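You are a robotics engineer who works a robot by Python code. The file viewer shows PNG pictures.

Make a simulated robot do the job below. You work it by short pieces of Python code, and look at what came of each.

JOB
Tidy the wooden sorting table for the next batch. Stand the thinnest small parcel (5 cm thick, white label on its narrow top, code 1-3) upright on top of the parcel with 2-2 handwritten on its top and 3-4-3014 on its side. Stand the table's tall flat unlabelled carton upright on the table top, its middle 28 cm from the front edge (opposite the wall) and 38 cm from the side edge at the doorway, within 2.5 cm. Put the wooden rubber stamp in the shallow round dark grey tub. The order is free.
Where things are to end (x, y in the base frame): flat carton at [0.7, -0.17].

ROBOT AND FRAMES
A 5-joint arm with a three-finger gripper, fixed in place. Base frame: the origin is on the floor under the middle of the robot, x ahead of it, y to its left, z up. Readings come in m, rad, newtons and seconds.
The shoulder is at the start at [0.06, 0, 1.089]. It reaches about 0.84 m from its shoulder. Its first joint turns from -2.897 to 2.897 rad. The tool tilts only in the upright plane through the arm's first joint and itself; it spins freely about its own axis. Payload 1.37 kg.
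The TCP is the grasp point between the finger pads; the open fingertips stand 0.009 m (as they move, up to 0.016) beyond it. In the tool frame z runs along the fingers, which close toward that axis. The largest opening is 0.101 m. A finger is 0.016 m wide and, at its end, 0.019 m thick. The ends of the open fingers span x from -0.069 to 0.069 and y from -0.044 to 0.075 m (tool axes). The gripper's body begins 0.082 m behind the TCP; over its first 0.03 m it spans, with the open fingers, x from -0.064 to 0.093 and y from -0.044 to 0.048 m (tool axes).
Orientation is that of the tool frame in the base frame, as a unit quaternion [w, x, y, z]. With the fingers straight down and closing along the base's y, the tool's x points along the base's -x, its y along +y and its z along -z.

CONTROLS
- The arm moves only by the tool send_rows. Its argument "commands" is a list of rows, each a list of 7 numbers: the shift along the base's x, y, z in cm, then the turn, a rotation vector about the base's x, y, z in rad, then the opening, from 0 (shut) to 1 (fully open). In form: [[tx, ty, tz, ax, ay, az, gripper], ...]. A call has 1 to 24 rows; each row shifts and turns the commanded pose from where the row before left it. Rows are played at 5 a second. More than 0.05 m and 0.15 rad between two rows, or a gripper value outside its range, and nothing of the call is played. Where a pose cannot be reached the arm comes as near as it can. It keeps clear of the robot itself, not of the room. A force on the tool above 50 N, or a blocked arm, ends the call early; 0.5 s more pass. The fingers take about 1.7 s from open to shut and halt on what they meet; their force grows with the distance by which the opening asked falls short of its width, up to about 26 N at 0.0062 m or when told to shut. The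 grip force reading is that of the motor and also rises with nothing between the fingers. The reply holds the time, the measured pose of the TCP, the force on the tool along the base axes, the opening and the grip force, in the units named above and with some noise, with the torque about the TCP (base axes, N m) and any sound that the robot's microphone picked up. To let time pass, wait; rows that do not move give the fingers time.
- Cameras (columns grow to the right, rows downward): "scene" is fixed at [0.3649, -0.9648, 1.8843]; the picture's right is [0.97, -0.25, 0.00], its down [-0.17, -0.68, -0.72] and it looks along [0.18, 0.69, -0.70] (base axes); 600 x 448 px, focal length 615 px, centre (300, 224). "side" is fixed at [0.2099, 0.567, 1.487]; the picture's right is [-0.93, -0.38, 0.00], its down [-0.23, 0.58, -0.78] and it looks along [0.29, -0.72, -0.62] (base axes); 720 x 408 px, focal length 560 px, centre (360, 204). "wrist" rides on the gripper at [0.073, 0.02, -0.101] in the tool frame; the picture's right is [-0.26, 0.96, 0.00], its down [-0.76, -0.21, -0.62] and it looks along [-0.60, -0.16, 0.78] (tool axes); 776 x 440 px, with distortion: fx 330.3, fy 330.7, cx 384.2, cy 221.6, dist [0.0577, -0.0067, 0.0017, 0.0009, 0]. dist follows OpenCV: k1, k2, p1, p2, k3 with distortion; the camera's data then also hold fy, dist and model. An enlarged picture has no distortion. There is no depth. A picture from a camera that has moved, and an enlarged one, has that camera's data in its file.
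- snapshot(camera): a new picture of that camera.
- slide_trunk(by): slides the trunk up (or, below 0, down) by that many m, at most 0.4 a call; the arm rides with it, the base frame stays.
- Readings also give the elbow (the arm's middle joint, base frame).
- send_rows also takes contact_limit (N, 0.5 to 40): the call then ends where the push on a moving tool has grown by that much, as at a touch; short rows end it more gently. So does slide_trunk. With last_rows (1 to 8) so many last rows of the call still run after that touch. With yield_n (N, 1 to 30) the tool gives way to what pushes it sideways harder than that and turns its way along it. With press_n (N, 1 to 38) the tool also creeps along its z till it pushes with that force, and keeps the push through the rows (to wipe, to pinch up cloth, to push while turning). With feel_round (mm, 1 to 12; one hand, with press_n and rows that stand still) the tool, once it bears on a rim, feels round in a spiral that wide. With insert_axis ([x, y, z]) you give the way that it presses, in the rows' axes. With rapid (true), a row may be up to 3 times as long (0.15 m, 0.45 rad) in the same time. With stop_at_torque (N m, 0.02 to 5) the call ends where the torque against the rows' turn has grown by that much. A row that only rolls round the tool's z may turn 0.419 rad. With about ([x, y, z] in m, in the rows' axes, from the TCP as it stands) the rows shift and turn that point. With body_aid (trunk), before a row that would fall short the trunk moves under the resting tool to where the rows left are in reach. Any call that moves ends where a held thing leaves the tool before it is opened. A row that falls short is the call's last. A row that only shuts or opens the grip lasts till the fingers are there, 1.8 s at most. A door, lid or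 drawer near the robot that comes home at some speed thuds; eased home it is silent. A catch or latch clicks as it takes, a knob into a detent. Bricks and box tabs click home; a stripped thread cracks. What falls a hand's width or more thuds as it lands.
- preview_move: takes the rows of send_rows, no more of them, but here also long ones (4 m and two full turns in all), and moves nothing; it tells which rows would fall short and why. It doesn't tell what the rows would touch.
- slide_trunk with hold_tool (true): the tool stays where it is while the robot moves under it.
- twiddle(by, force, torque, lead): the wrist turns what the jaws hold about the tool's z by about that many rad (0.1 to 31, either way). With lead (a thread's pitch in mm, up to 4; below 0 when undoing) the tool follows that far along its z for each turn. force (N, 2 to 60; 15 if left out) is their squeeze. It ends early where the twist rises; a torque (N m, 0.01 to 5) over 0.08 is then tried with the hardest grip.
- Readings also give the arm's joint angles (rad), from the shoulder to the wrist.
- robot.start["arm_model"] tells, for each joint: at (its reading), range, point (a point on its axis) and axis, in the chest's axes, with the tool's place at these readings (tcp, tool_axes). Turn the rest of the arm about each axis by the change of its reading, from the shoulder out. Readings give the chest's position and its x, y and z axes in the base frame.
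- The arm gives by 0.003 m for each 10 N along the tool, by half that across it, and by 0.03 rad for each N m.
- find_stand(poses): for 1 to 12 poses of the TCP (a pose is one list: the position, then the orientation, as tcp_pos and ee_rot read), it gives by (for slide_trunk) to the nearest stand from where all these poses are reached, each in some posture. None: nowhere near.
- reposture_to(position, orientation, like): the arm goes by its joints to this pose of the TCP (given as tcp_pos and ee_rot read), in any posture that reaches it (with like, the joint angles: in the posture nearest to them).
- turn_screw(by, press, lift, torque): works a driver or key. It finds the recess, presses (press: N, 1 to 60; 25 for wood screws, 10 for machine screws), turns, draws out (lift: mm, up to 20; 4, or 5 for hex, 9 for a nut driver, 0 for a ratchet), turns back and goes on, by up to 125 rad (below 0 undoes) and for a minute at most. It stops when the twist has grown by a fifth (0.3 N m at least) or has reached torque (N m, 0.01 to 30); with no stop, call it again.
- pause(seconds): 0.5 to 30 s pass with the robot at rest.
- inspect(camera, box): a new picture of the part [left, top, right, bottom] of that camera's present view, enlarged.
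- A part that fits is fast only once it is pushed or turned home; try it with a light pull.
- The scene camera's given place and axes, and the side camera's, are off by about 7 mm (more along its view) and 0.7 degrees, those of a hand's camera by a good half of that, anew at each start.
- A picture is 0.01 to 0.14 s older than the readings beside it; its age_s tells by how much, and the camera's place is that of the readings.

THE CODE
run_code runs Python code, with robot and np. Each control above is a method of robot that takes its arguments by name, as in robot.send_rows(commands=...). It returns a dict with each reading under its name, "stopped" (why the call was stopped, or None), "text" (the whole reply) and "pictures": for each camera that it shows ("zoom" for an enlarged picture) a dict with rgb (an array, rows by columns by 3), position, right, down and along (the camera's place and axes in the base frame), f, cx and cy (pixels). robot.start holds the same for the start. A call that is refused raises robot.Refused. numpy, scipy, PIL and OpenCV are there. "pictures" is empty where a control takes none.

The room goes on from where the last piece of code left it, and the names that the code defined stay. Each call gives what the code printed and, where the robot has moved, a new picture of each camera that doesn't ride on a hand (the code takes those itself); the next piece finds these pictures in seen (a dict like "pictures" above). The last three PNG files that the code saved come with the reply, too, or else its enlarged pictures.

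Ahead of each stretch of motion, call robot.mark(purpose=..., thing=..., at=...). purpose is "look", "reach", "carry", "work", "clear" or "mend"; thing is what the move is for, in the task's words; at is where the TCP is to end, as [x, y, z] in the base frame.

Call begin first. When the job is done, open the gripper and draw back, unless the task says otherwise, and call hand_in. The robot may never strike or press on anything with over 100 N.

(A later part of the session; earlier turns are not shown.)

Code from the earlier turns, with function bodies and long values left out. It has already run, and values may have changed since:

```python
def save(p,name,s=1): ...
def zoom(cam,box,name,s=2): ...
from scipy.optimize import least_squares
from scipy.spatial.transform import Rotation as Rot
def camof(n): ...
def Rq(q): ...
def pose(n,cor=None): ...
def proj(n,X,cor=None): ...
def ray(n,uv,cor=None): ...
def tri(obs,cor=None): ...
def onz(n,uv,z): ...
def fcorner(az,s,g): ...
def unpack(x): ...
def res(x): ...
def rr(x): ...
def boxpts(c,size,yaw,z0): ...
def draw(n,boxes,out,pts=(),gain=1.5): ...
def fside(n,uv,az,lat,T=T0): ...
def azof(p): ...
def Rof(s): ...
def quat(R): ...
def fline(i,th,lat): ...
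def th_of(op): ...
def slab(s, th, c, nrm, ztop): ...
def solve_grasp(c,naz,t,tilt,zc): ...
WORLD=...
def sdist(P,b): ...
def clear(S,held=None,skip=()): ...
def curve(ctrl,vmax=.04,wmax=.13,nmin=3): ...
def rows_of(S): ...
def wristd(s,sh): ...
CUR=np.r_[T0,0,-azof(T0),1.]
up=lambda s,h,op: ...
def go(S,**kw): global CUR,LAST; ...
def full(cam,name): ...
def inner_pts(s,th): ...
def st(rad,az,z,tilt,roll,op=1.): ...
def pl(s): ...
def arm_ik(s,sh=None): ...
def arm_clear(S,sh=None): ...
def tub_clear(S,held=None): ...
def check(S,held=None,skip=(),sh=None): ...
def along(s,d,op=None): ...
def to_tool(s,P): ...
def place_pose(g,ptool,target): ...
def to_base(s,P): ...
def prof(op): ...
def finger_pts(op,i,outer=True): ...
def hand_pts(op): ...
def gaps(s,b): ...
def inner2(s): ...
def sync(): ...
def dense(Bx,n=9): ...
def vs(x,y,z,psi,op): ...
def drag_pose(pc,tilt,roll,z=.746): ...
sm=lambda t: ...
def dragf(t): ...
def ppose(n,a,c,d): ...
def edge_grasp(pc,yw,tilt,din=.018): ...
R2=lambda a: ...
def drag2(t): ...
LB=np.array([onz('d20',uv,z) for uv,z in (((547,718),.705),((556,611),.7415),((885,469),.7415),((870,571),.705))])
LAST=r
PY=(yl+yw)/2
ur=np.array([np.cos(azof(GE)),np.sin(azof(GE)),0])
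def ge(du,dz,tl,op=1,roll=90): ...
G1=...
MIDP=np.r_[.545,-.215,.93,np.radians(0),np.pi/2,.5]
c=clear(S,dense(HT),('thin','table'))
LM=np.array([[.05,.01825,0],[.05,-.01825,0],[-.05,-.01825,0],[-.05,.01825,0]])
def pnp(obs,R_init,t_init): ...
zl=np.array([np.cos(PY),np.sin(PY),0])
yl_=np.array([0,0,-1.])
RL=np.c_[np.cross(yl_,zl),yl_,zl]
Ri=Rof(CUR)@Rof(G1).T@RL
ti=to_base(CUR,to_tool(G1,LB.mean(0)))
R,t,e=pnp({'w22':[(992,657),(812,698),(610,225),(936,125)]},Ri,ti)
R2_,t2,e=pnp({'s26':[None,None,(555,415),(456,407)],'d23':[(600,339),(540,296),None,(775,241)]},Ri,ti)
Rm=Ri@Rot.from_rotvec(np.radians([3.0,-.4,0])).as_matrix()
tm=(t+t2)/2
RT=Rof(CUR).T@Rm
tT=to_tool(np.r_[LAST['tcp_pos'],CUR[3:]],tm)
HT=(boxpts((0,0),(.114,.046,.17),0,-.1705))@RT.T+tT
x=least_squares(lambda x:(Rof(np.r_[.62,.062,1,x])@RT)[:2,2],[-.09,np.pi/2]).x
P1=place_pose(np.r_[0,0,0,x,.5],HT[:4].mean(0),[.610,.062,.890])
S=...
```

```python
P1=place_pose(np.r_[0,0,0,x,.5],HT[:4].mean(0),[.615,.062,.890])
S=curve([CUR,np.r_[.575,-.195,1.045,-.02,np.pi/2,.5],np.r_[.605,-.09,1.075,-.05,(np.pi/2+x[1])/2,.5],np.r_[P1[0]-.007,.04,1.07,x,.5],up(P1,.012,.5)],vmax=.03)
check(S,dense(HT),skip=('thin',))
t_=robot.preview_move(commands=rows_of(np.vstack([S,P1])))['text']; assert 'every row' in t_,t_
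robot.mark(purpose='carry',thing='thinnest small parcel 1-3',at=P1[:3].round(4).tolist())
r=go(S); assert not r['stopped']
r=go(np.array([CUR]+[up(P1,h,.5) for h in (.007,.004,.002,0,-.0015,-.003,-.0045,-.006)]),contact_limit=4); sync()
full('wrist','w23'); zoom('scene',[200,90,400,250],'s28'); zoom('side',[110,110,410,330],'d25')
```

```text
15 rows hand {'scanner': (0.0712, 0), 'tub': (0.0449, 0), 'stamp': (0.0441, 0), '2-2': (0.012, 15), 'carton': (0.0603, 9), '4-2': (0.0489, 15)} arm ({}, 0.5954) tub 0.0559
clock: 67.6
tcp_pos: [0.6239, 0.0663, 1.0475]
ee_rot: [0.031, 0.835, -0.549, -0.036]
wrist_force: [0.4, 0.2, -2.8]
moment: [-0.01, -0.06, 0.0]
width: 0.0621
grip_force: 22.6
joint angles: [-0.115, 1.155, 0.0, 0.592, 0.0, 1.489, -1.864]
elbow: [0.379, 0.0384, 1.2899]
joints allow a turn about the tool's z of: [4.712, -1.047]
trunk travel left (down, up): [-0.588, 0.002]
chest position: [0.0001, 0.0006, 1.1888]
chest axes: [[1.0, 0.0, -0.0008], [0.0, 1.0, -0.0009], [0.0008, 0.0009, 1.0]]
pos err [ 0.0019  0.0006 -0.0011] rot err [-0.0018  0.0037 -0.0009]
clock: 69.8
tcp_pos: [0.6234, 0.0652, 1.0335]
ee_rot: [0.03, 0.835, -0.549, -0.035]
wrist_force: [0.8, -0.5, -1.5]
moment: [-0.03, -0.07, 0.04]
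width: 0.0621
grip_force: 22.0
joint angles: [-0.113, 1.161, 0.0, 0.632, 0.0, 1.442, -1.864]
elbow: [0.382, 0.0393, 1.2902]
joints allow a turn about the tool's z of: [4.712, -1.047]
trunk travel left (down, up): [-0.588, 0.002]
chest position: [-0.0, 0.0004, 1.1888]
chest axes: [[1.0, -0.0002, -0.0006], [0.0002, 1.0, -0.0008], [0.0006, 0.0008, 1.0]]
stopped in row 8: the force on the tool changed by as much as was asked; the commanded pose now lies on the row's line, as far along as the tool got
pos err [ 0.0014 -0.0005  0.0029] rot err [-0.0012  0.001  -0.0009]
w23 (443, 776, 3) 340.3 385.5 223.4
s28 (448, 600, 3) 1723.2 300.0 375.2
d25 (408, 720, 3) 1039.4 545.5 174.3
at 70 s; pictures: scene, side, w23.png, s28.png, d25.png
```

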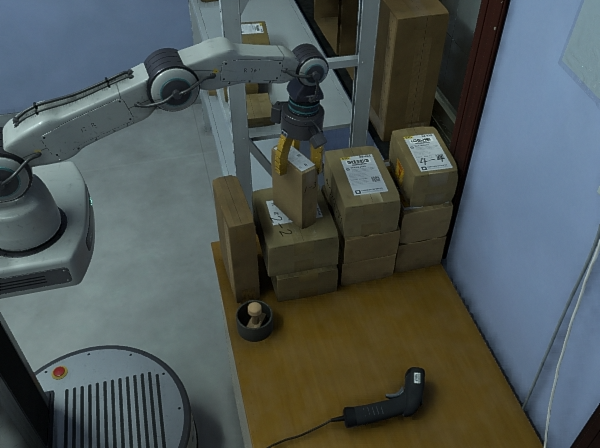

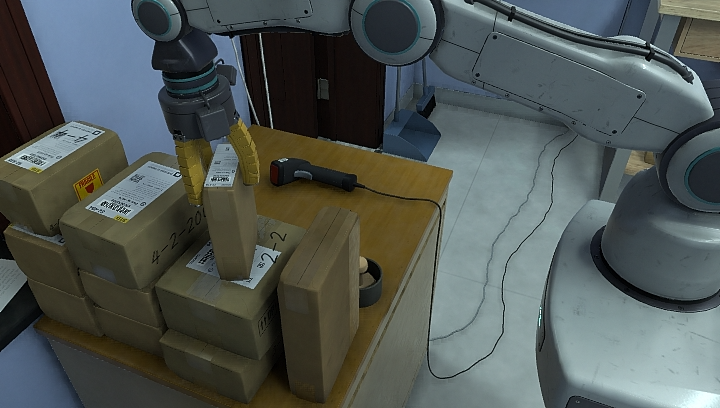

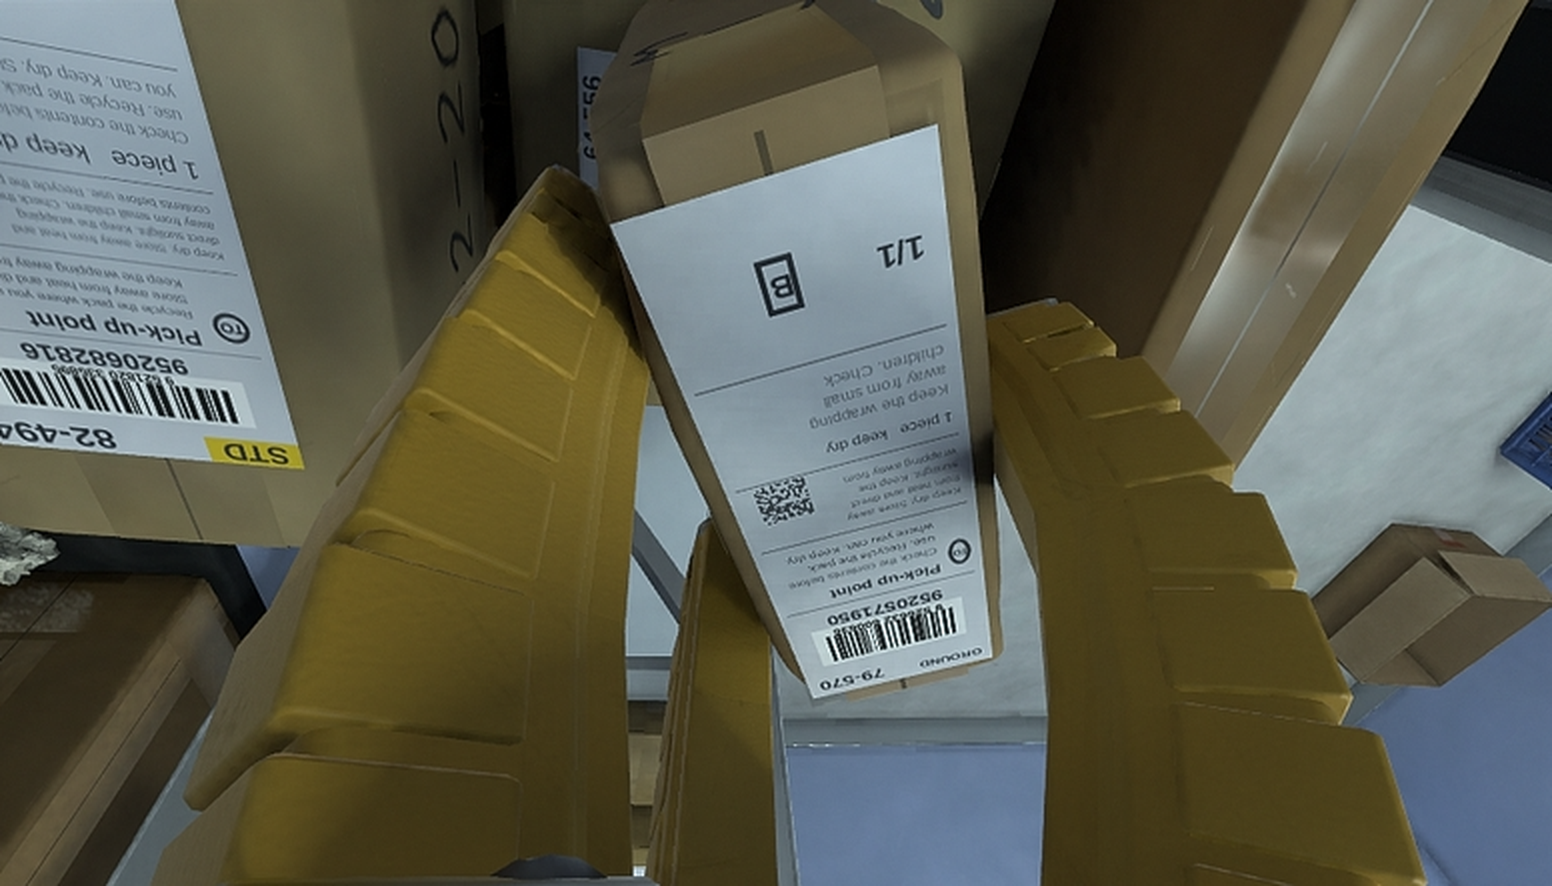

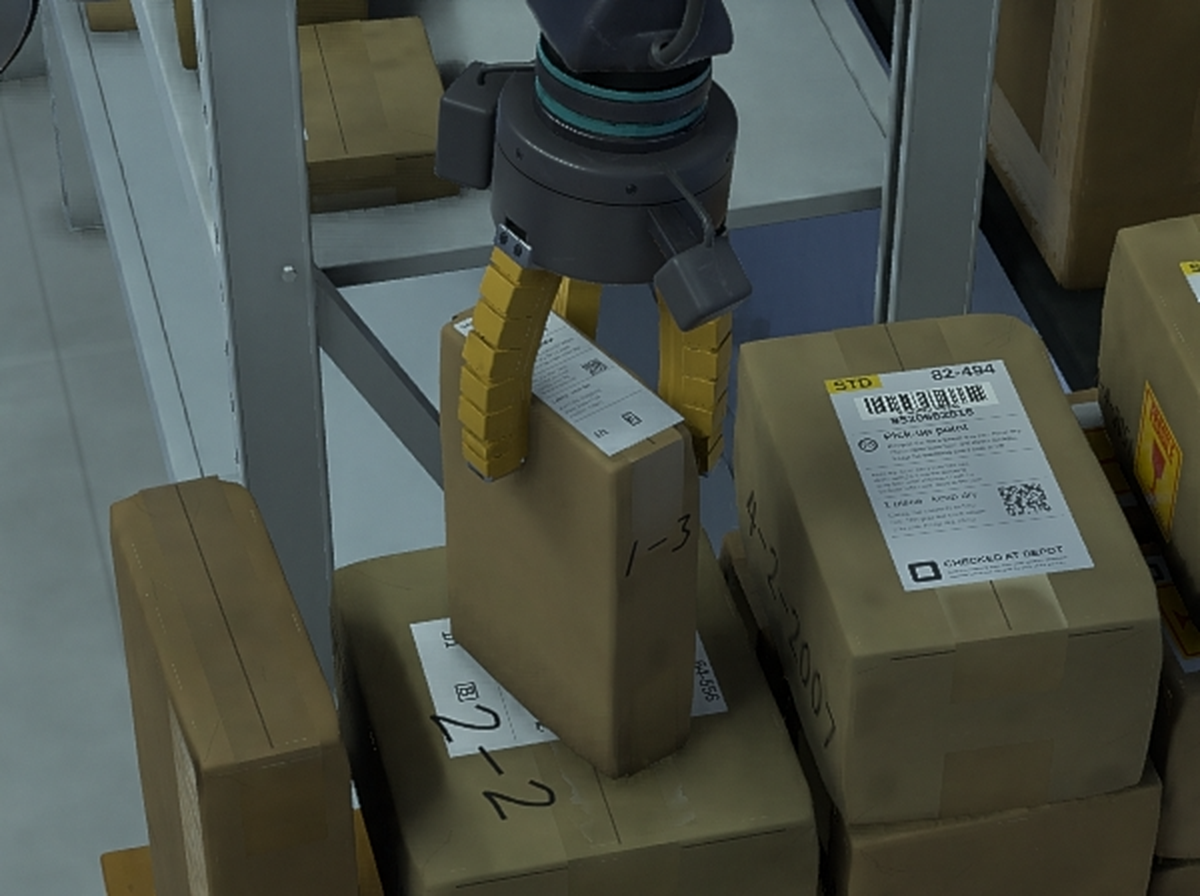

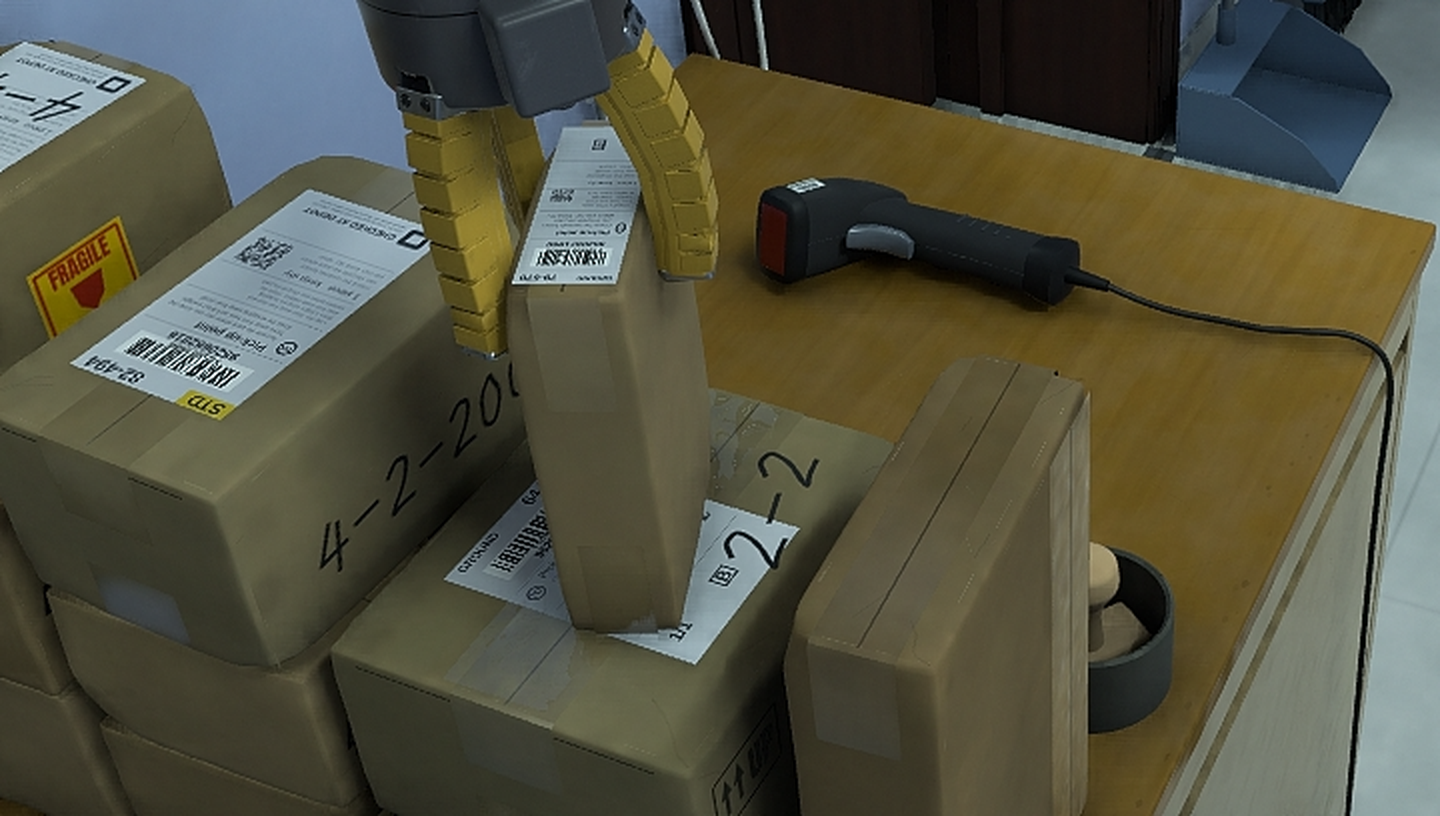

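```python
cf=tri({'s28':(176,485),'d25':(861,645)}); cn=tri({'s28':(269,742),'d25':(1020,366)}); cc=(cf+cn)/2; cy=np.arctan2(*(cf-cn)[1::-1]); print(cf,cn,cc,np.degrees(cy))
WORLD['carton']=(tuple(cc[:2]),(.17,.06,.265),cy,.70)
Rp,tp,e=pnp({'s28':[(454,327),None,(684,420),(609,456)],'d25':[(617,285),(511,285),(562,127),None]},Rof(CUR)@RT,to_base(CUR,tT)); print('thin up',Rp[:,2],tp,e)
WORLD['thin']=(tuple(tp[:2]),(.114,.046,.17),np.arctan2(Rp[1,0],Rp[0,0]),tp[2]-.1705)
def carton_grasp(tilt,roll0,zedge):
    b=WORLD['carton']; n=np.array([np.sin(cy),-np.cos(cy),0]); l=np.array([np.cos(cy),np.sin(cy),0]); top=np.r_[cc[:2],.965]
    def f(x):
        s=np.r_[x[:3],tilt,x[3],x[4]]; g=[]
        for i in range(3):
            P=to_base(s,finger_pts(x[4],i,False)).reshape(3,-1,3); m=[]
            for Q in P:
                u=np.linspace(0,1,300); Q=np.array([np.interp(u,np.linspace(0,1,len(Q)),Q[:,k]) for k in range(3)]).T
                d=(Q-top)@n; d=d*np.sign(d[-1])-.03; m.append(min(d[Q[:,2]<.965].min(initial=1),np.interp(-.965,-Q[:,2],d)))
            g.append(min(m))
        return np.r_[g,(s[:3]-top)@l,to_tool(s,top+.03*n)[2]-zedge]
    x=least_squares(f,np.r_[cc[:2]+(-.012 if roll0>2 else .012)*n[:2],.945,roll0,.88],x_scale=[.01,.01,.01,.1,.1],diff_step=1e-3).x
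    return np.r_[x[:3],tilt,x[3],x[4]],f(np.r_[x[:4],1])[:3]
for roll0,tls in ((2.55,(12,14,16,18)),(1.5,(18,20,22,24))):
    for tl in tls:
        g,gp=carton_grasp(np.radians(tl),roll0,-.014); h=to_tool(g,boxpts(*WORLD['carton'])); p=place_pose(g,h[:4].mean(0),[.70,-.17,.70])
        print(tl,g.round(4),gp.round(4),'d',round(arm_ik(p)[3],4),robot.find_stand(poses=[pl(p)])['by'])
```

```text
[0.46993634 0.14122416 0.96482123] [ 0.47984444 -0.01831382  0.96552071] [0.47489039 0.06145517 0.96517097] 93.55378714989011
thin up [-0.00365994  0.00464599  0.99998251] [0.61644109 0.0591171  1.05849722] 1.5409031588224025
12 [0.4637 0.0608 0.942  0.2094 2.5288 0.8817] [0.0033 0.0033 0.0073] d 0.6033 None
14 [0.4639 0.0608 0.9404 0.2443 2.5281 0.8936] [0.0035 0.0035 0.0068] d 0.5956 None
16 [0.4642 0.0608 0.9388 0.2793 2.5273 0.9065] [0.0032 0.0032 0.0061] d 0.5881 None
18 [0.4644 0.0608 0.9372 0.3142 2.5264 0.9206] [0.0027 0.0027 0.0054] d 0.5807 None
18 [0.4929 0.0626 0.9464 0.3142 1.4985 0.905 ] [0.0032 0.003  0.0028] d 0.6087 None
20 [0.4934 0.0626 0.9459 0.3491 1.5001 0.9102] [0.0032 0.0029 0.0027] d 0.6015 None
22 [0.4938 0.0626 0.9454 0.384  1.5018 0.9207] [0.0033 0.0027 0.0025] d 0.5944 None
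24 [0.4942 0.0627 0.9449 0.4189 1.5037 0.9326] [0.0032 0.0023 0.0021] d 0.5875 None
at 70 s; pictures: scene, side
```

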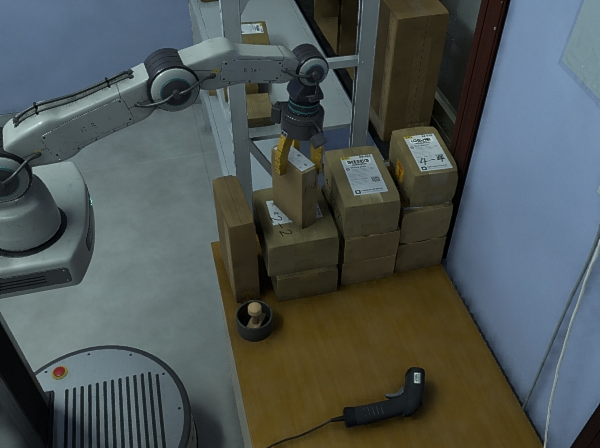

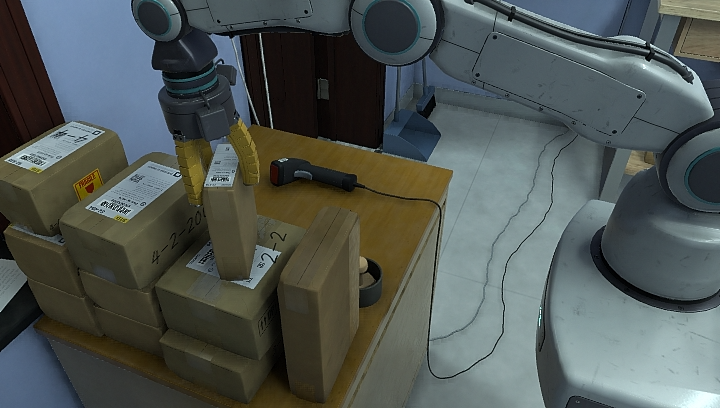

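```python
for roll0,tls in ((2.55,(11,12,13,14,16,18)),(1.5,(19,20,22))):
    for tl in tls:
        g,gp=carton_grasp(np.radians(tl),roll0,-.014); h=to_tool(g,boxpts(*WORLD['carton'])); p=place_pose(g,h[:4].mean(0),[.70,-.17,.70]); p[5]=g[5]=.5
        S=np.vstack([np.linspace(CUR,up(g,.1,.5),6),np.linspace(up(g,.1,.5),p,14)[1:]])
        print(tl,p.round(3),round(arm_ik(p)[3],4),robot.preview_move(commands=rows_of(S))['text'][:300])
print(robot.find_stand(poses=[pl(CUR)])['text'],robot.find_stand(poses=[pl(g)])['text'])
```

```text
11 [ 0.689 -0.166  0.943  0.192  2.529  0.5  ] 0.6071 every row is in reach
12 [ 0.689 -0.166  0.942  0.209  2.529  0.5  ] 0.6033 every row is in reach
13 [ 0.69  -0.166  0.941  0.227  2.528  0.5  ] 0.5994 every row is in reach
14 [ 0.69  -0.166  0.94   0.244  2.528  0.5  ] 0.5956 every row is in reach
16 [ 0.69  -0.166  0.939  0.279  2.527  0.5  ] 0.5881 every row is in reach
18 [ 0.69  -0.166  0.937  0.314  2.526  0.5  ] 0.5807 every row is in reach
19 [ 0.717 -0.176  0.946  0.332  1.499  0.5  ] 0.6051 every row is in reach
20 [ 0.717 -0.176  0.946  0.349  1.5    0.5  ] 0.6015 every row is in reach
22 [ 0.718 -0.176  0.945  0.384  1.502  0.5  ] 0.5944 every row is in reach
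by: None by: 0.0
at 70 s; pictures: scene, side
```

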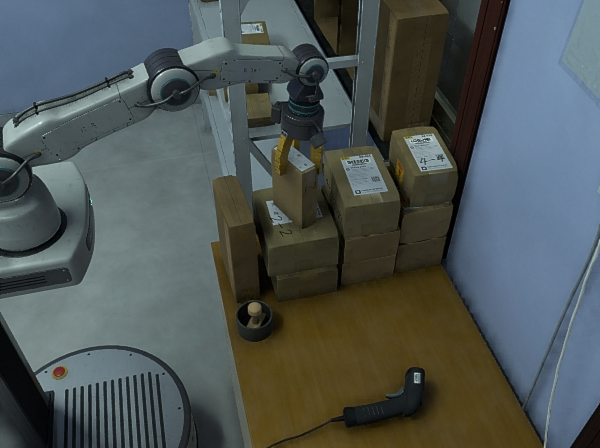

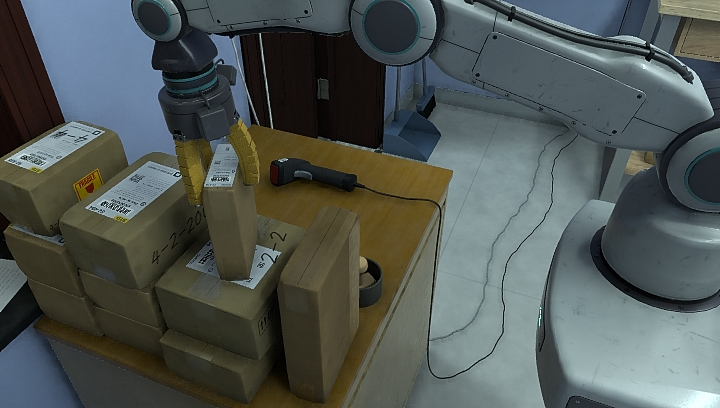

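```python
G4,_=carton_grasp(np.radians(16),2.55,-.014); G4[5]=1
nC=np.array([np.sin(cy),-np.cos(cy),0])
def g4(h,dn,op=1.): return np.r_[G4[:3]+dn*nC+[0,0,h],G4[3:5],op]
REL=np.array([CUR,up(CUR,-.0005,.62),up(CUR,-.0005,.72),up(CUR,-.0005,.95)]); a=REL[-1]
SB=curve([a,a+[0,0,.05,.08,0,.05],a+[-.02,0,.075,.14,.05,.05],np.r_[.52,.062,1.11,.18,2.25,1],g4(.14,-.012),g4(.06,-.010)],vmax=.035)
check(SB[1:]); print([clear([s]).get('thin',(None,))[0] for s in SB]); print([clear([s]).get('carton',(None,))[0] for s in SB])
for h,dn in ((.06,-.01),(.045,-.008),(.035,-.0065),(.025,-.005),(.015,-.0035),(.005,-.002),(0,-.001)): print(h,gaps(g4(h,dn),WORLD['carton']).round(4))
check([G4])
print(robot.preview_move(commands=rows_of(np.vstack([SB,G4])))['text'])
```

```text
10 rows hand {'thin': (0.0049, 0), '4-2': (0.0695, 0), 'shelf': (0.0743, 2), 'carton': (0.0215, 10)} arm ({}, 0.5917) tub 0.2411
[0.0041, 0.0049, 0.0092, 0.0317, 0.0441, 0.0474, 0.0476, 0.0504, 0.0488, 0.0488, 0.0504, 0.0503]
[None, None, None, None, None, None, None, None, None, 0.0524, 0.0312, 0.0215]
0.06 [0.0215 0.024  0.0457]
0.045 [0.0121 0.013  0.0329]
0.035 [0.0097 0.0102 0.0254]
0.025 [0.0082 0.0083 0.0182]
0.015 [0.0067 0.0068 0.0124]
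0.005 [0.0052 0.0053 0.0065]
0 [0.0042 0.0043 0.0038]
0 rows hand {'carton': (0.0032, 0), 'thin': (0.0409, 0), '2-2': (0.0581, 0)} arm ({}, 0.3457) tub 0.1832
every row is in reach
at 70 s; pictures: scene, side
```

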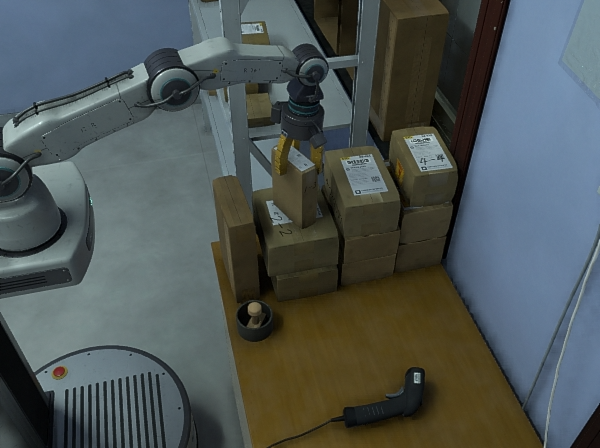

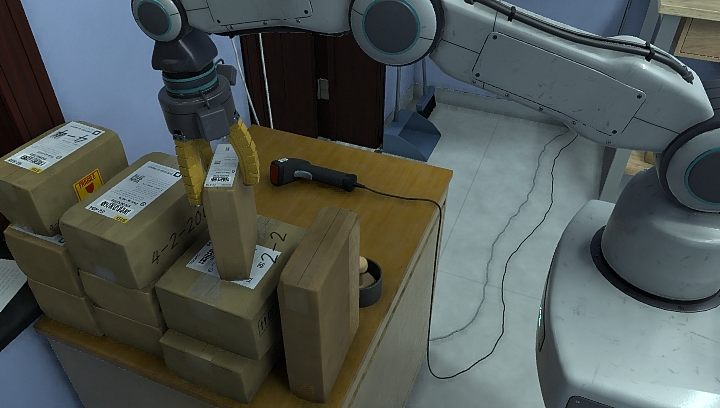

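```python
robot.mark(purpose='clear',thing='thinnest small parcel 1-3',at=SB[3][:3].round(4).tolist())
r=go(np.vstack([REL,SB[1:4]])); assert not r['stopped']
robot.mark(purpose='reach',thing='tall flat unlabelled carton',at=G4[:3].round(4).tolist())
r=go(SB[3:])
full('wrist','w24'); zoom('scene',[160,110,360,260],'s29'); zoom('side',[170,130,450,320],'d26')
for n,o_ in (('w24','o1.png'),('s29','o2.png'),('d26','o3.png')): draw(n,[boxpts(*WORLD['carton']),boxpts(*WORLD['thin'])],o_,list(inner2(CUR)[::2])+[cf,cn],gain=1.3)
```

```text
clock: 72.7
tcp_pos: [0.6031, 0.0661, 1.0989]
ee_rot: [-0.01, 0.852, -0.523, 0.013]
wrist_force: [0.0, -0.3, 0.1]
moment: [0.02, 0.01, 0.01]
width: 0.0988
grip_force: 0.0
joint angles: [-0.119, 0.855, 0.0, 1.04, 0.0, 1.211, -1.922]
elbow: [0.3374, 0.035, 1.3827]
joints allow a turn about the tool's z of: [4.887, -1.047]
trunk travel left (down, up): [-0.588, 0.002]
chest position: [-0.0001, 0.0005, 1.1888]
chest axes: [[1.0, 0.0, -0.0006], [0.0, 1.0, -0.0009], [0.0006, 0.0009, 1.0]]
pos err [-0.0017  0.0012  0.0017] rot err [-0.0006  0.0011  0.0014]
clock: 75.3
tcp_pos: [0.4547, 0.0599, 0.9971]
ee_rot: [-0.051, 0.964, -0.229, 0.128]
wrist_force: [0.1, -0.4, -0.5]
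moment: [-0.02, 0.03, 0.01]
width: 0.0988
grip_force: 0.1
joint angles: [-0.15, 0.56, 0.0, 2.218, 0.0, 0.086, -2.524]
elbow: [0.2676, 0.029, 1.4554]
joints allow a turn about the tool's z of: [5.411, -0.349]
trunk travel left (down, up): [-0.588, 0.002]
chest position: [0.0007, 0.0011, 1.1884]
chest axes: [[1.0, 0.0, 0.0], [0.0, 1.0, -0.0009], [0.0, 0.0009, 1.0]]
pos err [ 0.0005 -0.0003 -0.0017] rot err [-0.0009  0.0028 -0.0036]
w24 (443, 776, 3) 340.3 385.5 223.4
s29 (448, 600, 3) 1838.1 419.5 340.5
d26 (408, 720, 3) 1203.6 467.4 158.9
at 75 s; pictures: scene, side, o1.png, o2.png, o3.png
```

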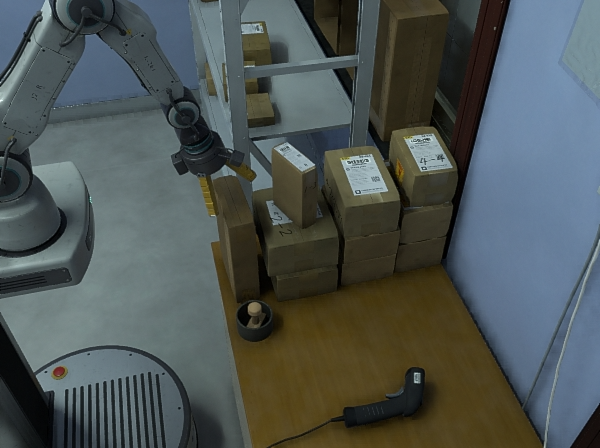

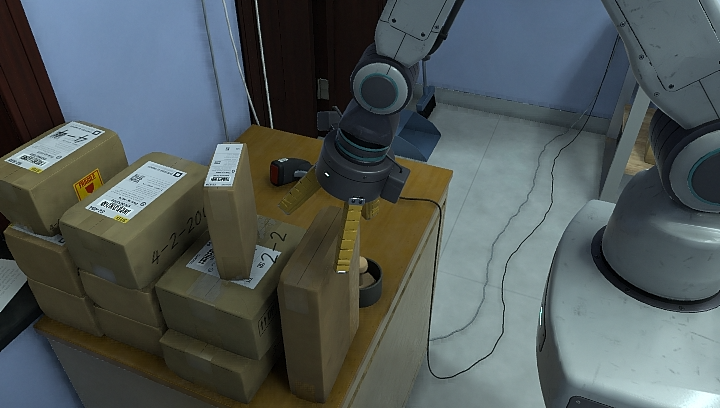

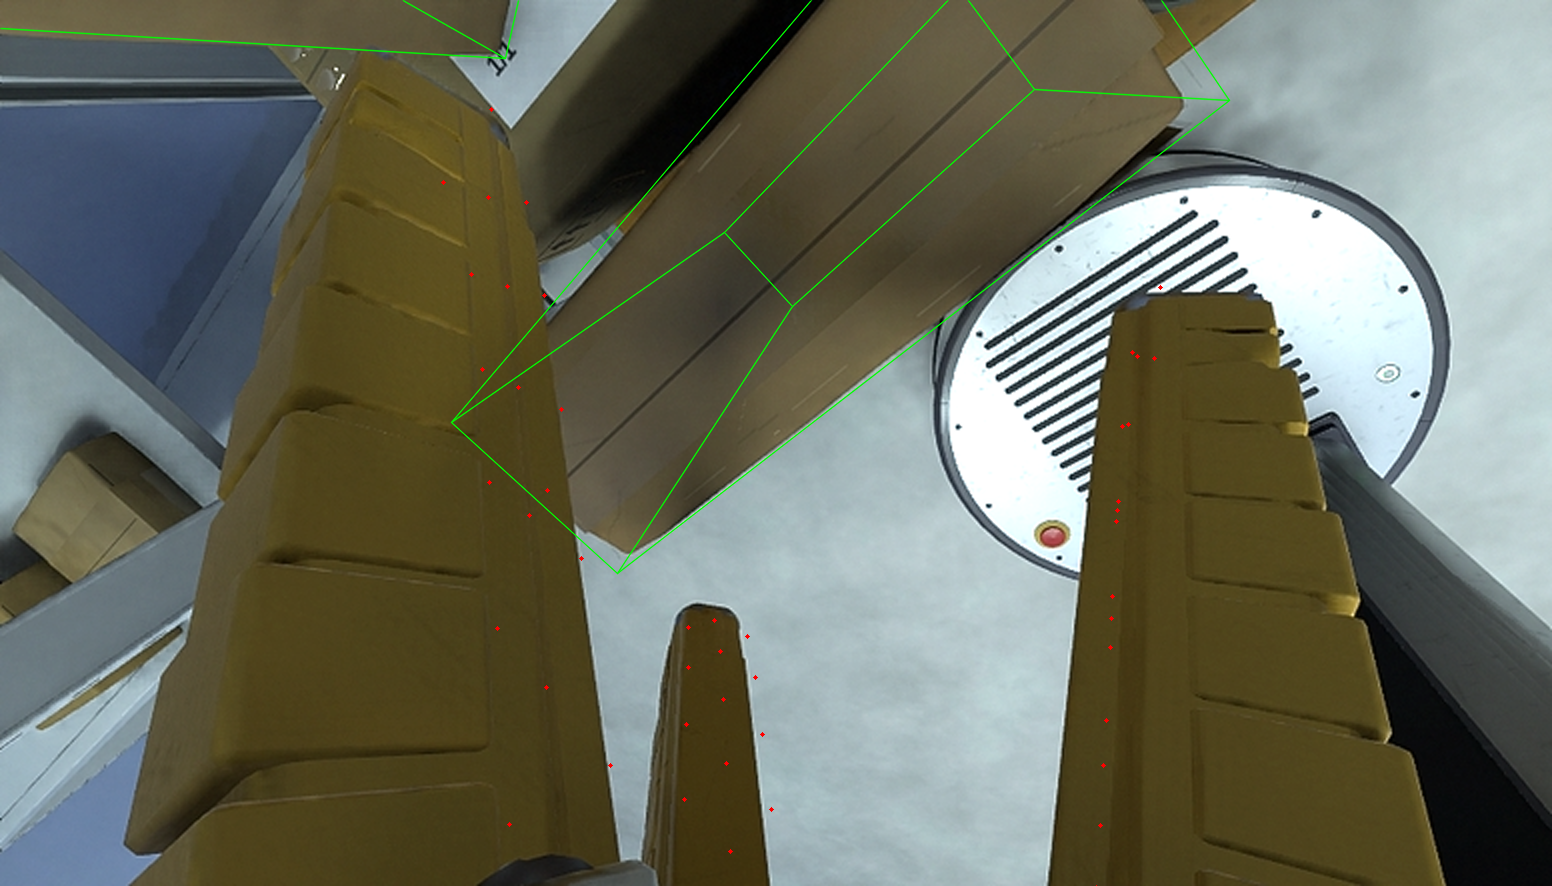

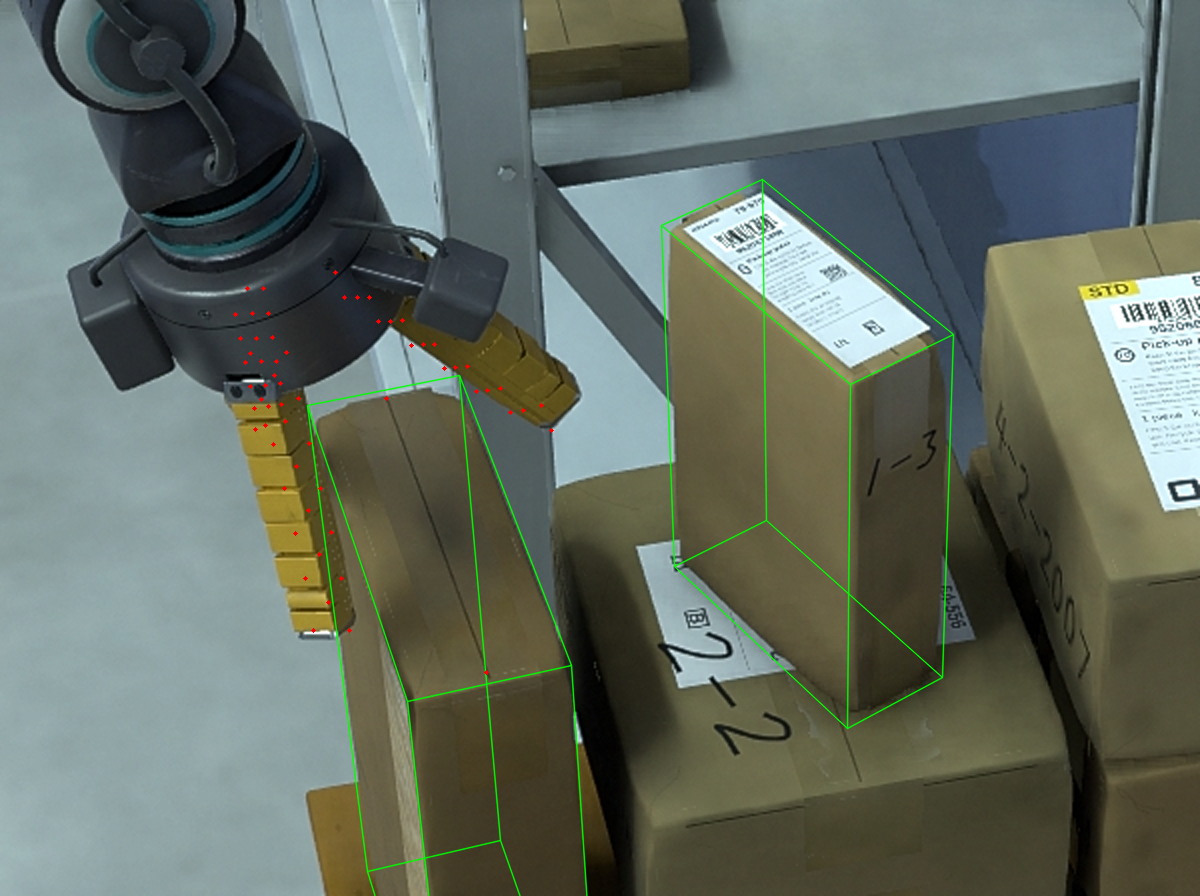

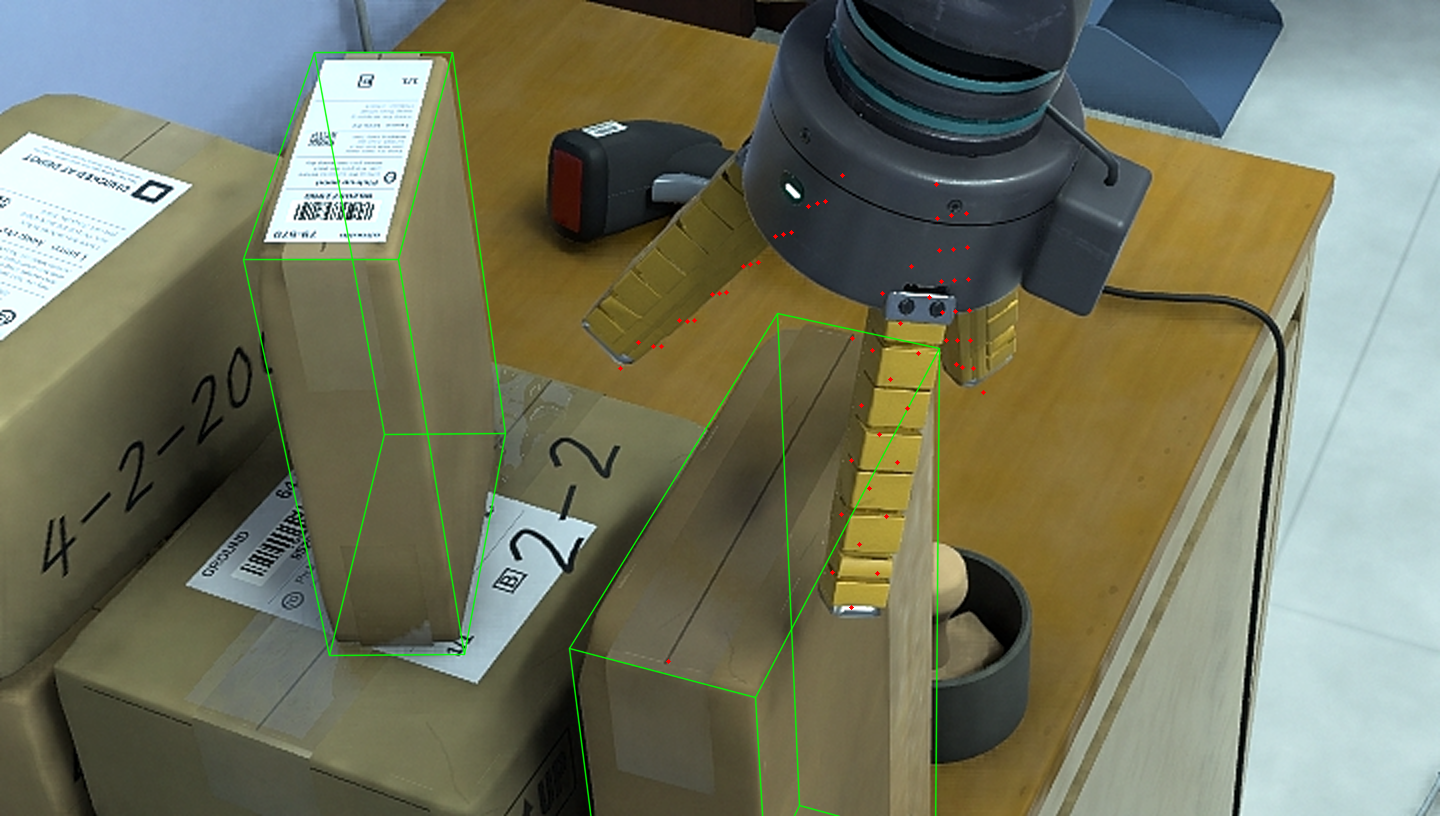

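```python
G5=g4(.001,-.0013)
S=curve([CUR,G5],vmax=.022)
S=np.vstack([S,[up(G5,0,o) for o in (.90,.83,.75,.6,.6,.6)]])
r=go(S)
full('wrist','w25'); zoom('scene',[150,130,390,310],'s30'); zoom('side',[170,150,530,408],'d27')
for n,o_ in (('w25','o1.png'),('s30','o2.png'),('d27','o3.png')): draw(n,[boxpts(*WORLD['carton'])],o_,[cf,cn],gain=1.3)
```

```text
clock: 78.8
tcp_pos: [0.4627, 0.061, 0.9396]
ee_rot: [-0.05, 0.964, -0.227, 0.126]
wrist_force: [-1.4, 0.1, 1.6]
mean force: [-0.81, 0.22, 1.21]
moment: [-0.04, 0.25, -0.01]
width: 0.0846
grip_force: 22.2
joint angles: [-0.148, 0.738, 0.0, 2.185, 0.0, -0.054, -2.531]
elbow: [0.3092, 0.0364, 1.4176]
joints allow a turn about the tool's z of: [5.411, -0.349]
trunk travel left (down, up): [-0.588, 0.002]
chest position: [0.0006, 0.0011, 1.1885]
chest axes: [[1.0, 0.0, 0.0001], [0.0, 1.0, -0.0009], [-0.0001, 0.0009, 1.0]]
pos err [-0.0002  0.0003 -0.0002] rot err [-0.0025  0.0069  0.0021]
w25 (443, 776, 3) 340.3 385.5 223.4
s30 (448, 600, 3) 1531.7 374.7 234.0
d27 (408, 720, 3) 886.3 375.8 85.4
at 79 s; pictures: scene, side, o1.png, o2.png, o3.png
```

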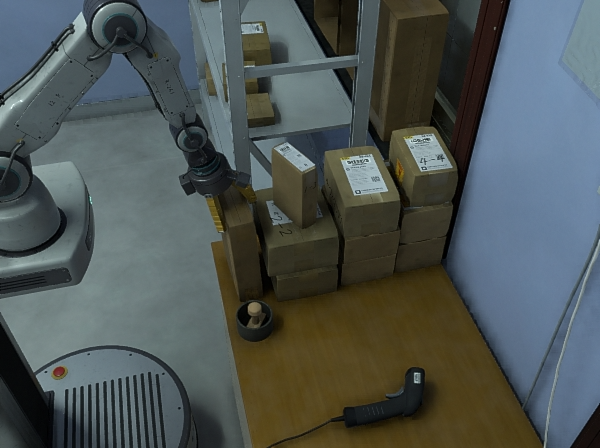

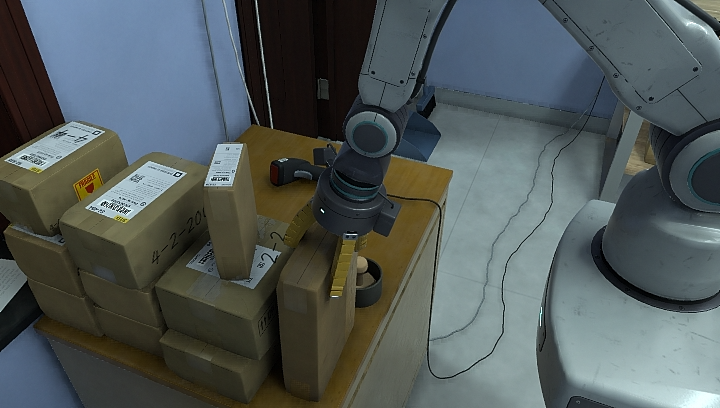

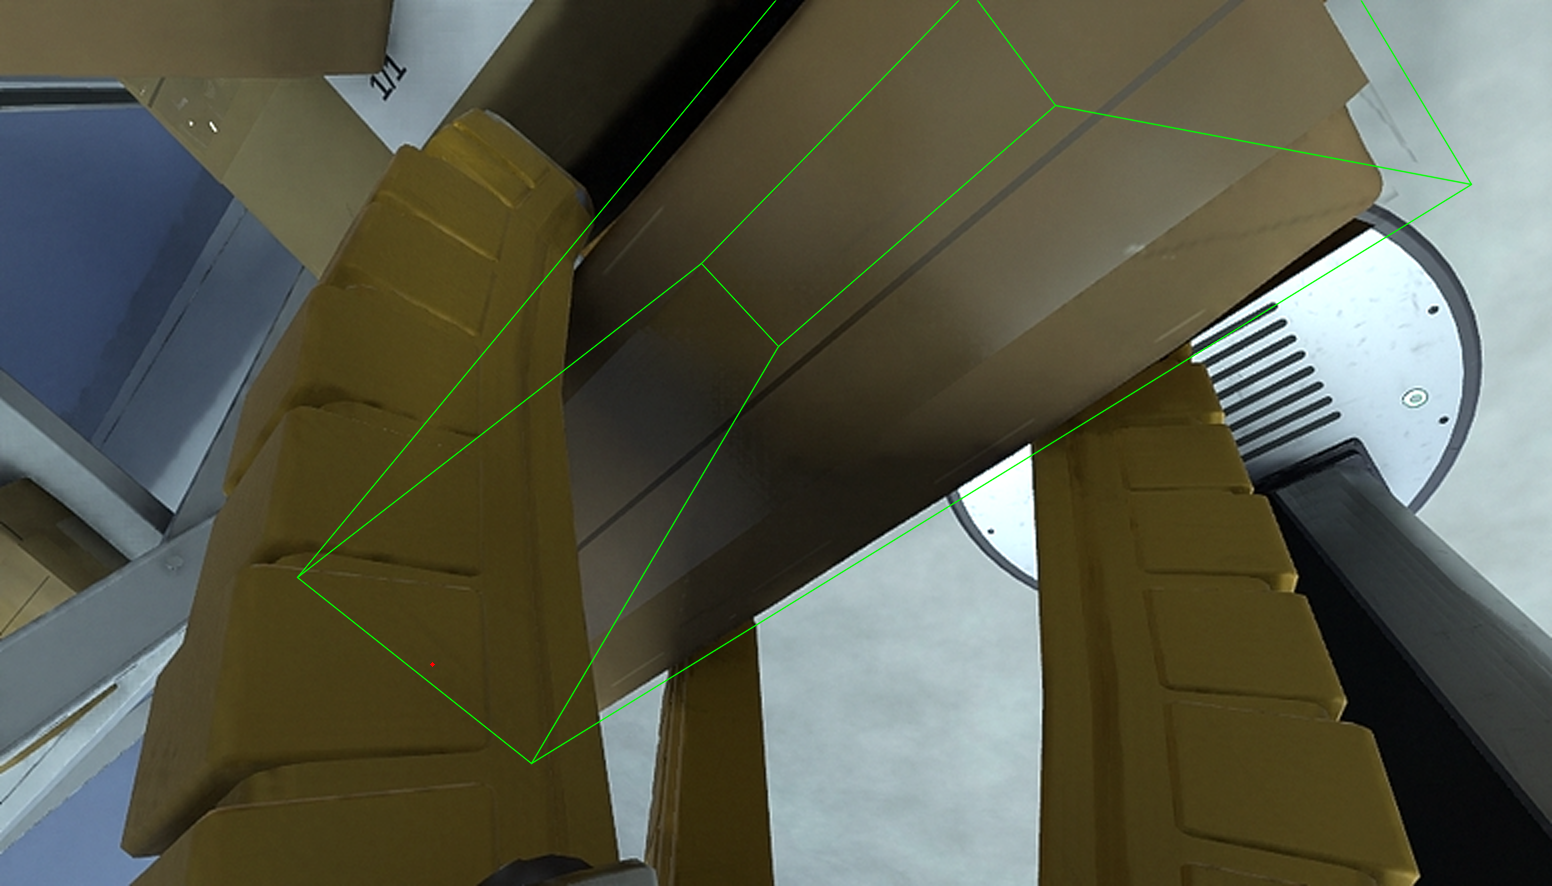

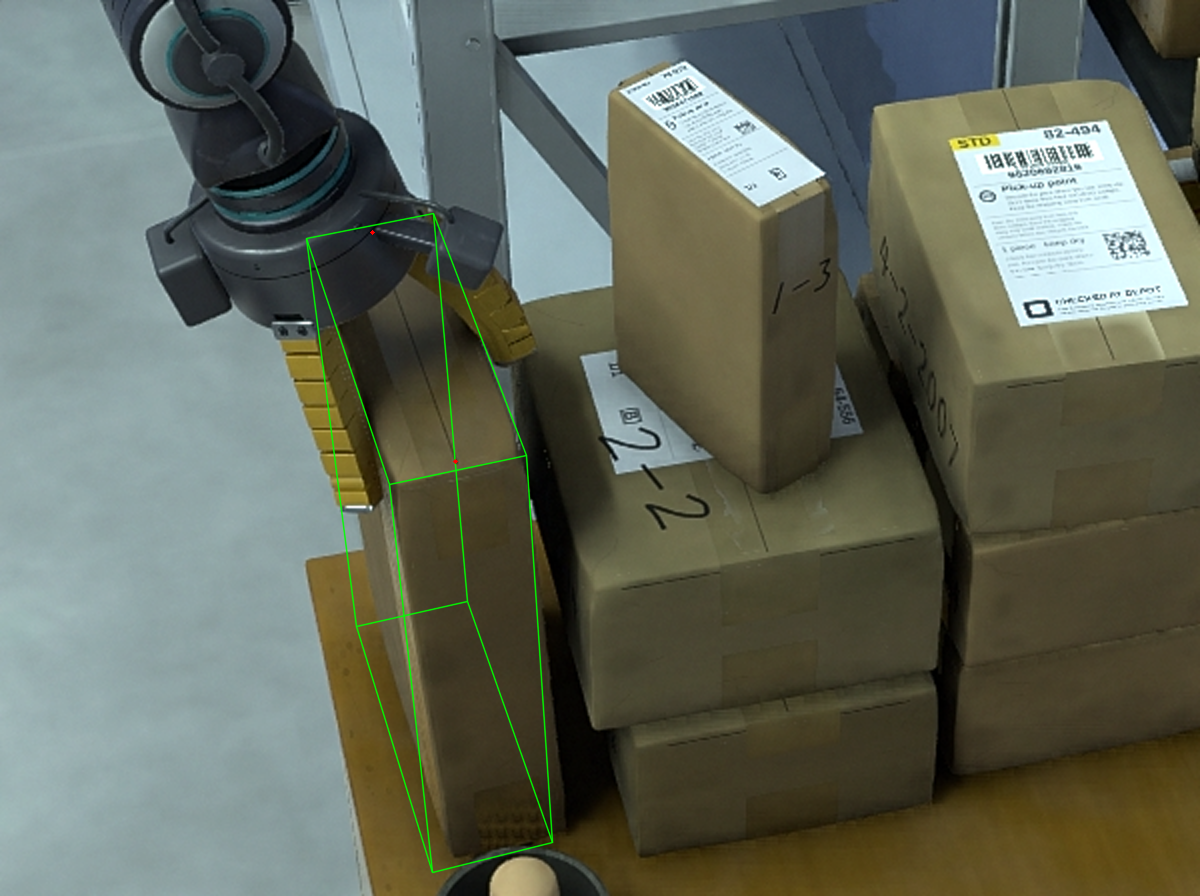

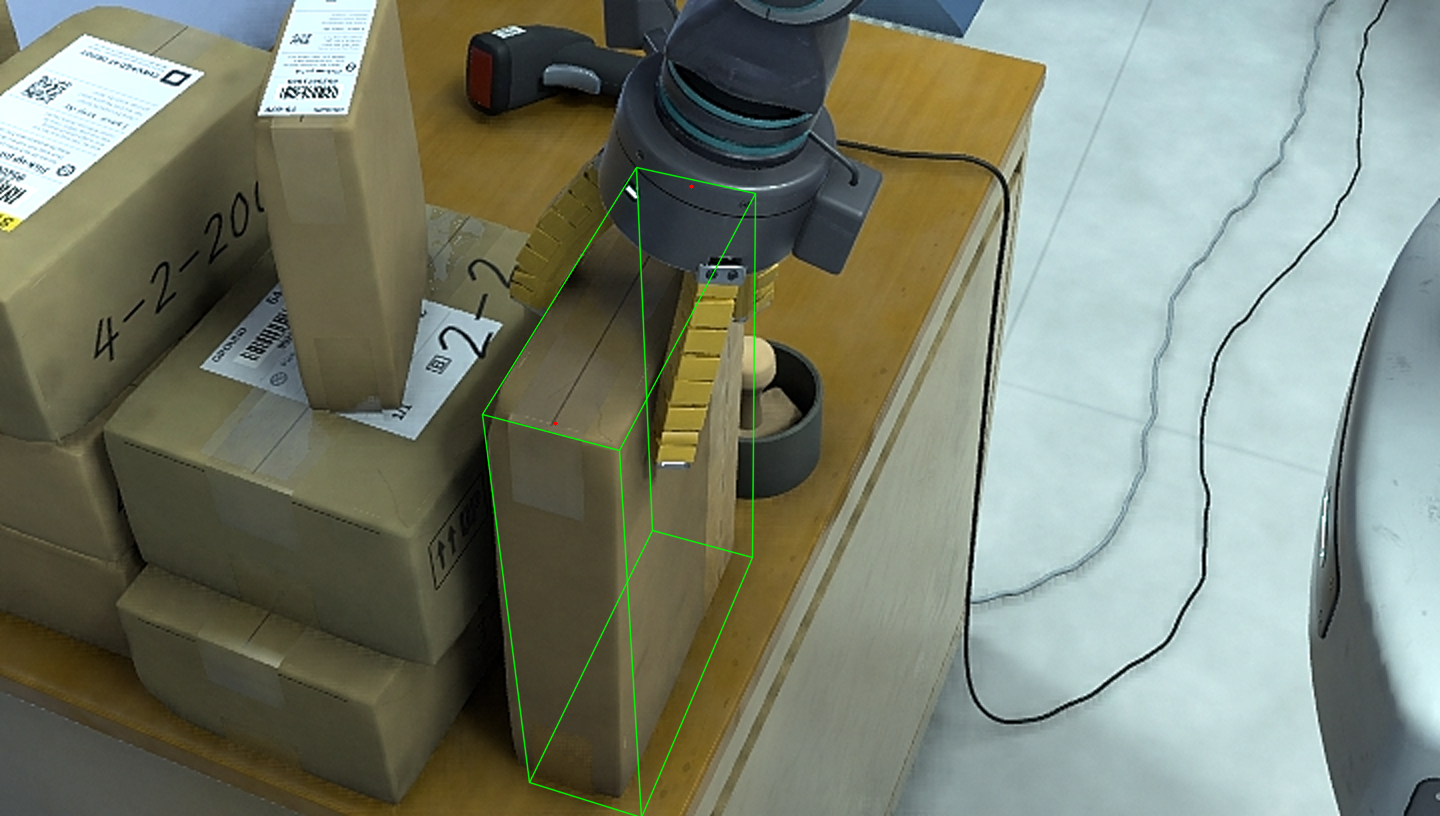

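```python
G5[5]=.6
HC=to_tool(G5,boxpts(*WORLD['carton'])); SEAM=to_tool(G5,[cf,cn])
robot.mark(purpose='carry',thing='tall flat unlabelled carton',at=[.69,-.166,.94])
L1=up(G5,.03,.6); L1[3]=np.radians(13.5)
r=go(curve([CUR,L1],vmax=.02))
full('wrist','w26'); zoom('scene',[150,130,390,310],'s31'); zoom('side',[170,150,530,408],'d28')
def relean(H,deg):
    ax=Rof(G5).T@np.array([np.cos(cy),np.sin(cy),0]); c=HC[4:].mean(0); return (H-c)@Rot.from_rotvec(-np.radians(deg)*ax).as_matrix().T+c
for n,o_ in (('w26','o1.png'),('s31','o2.png'),('d28','o3.png')): draw(n,[to_base(CUR,relean(HC,2.5))],o_,to_base(CUR,SEAM),gain=1.5)
```

```text
clock: 80.0
tcp_pos: [0.4621, 0.061, 0.9699]
ee_rot: [-0.043, 0.966, -0.229, 0.11]
wrist_force: [0.6, -0.3, -1.8]
moment: [0.0, 0.02, -0.02]
width: 0.083
grip_force: 22.9
joint angles: [-0.148, 0.656, 0.0, 2.152, 0.0, 0.099, -2.529]
elbow: [0.2917, 0.0338, 1.435]
joints allow a turn about the tool's z of: [5.411, -0.349]
trunk travel left (down, up): [-0.588, 0.002]
chest position: [0.0008, 0.0011, 1.1884]
chest axes: [[1.0, 0.0, -0.0001], [0.0, 1.0, -0.0009], [0.0001, 0.0009, 1.0]]
pos err [-0.0008  0.0003  0.0001] rot err [-0.0019 -0.0015 -0.001 ]
w26 (443, 776, 3) 340.3 385.5 223.4
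s31 (448, 600, 3) 1531.7 374.7 234.0
d28 (408, 720, 3) 886.3 375.8 85.4
at 80 s; pictures: scene, side, o1.png, o2.png, o3.png
```

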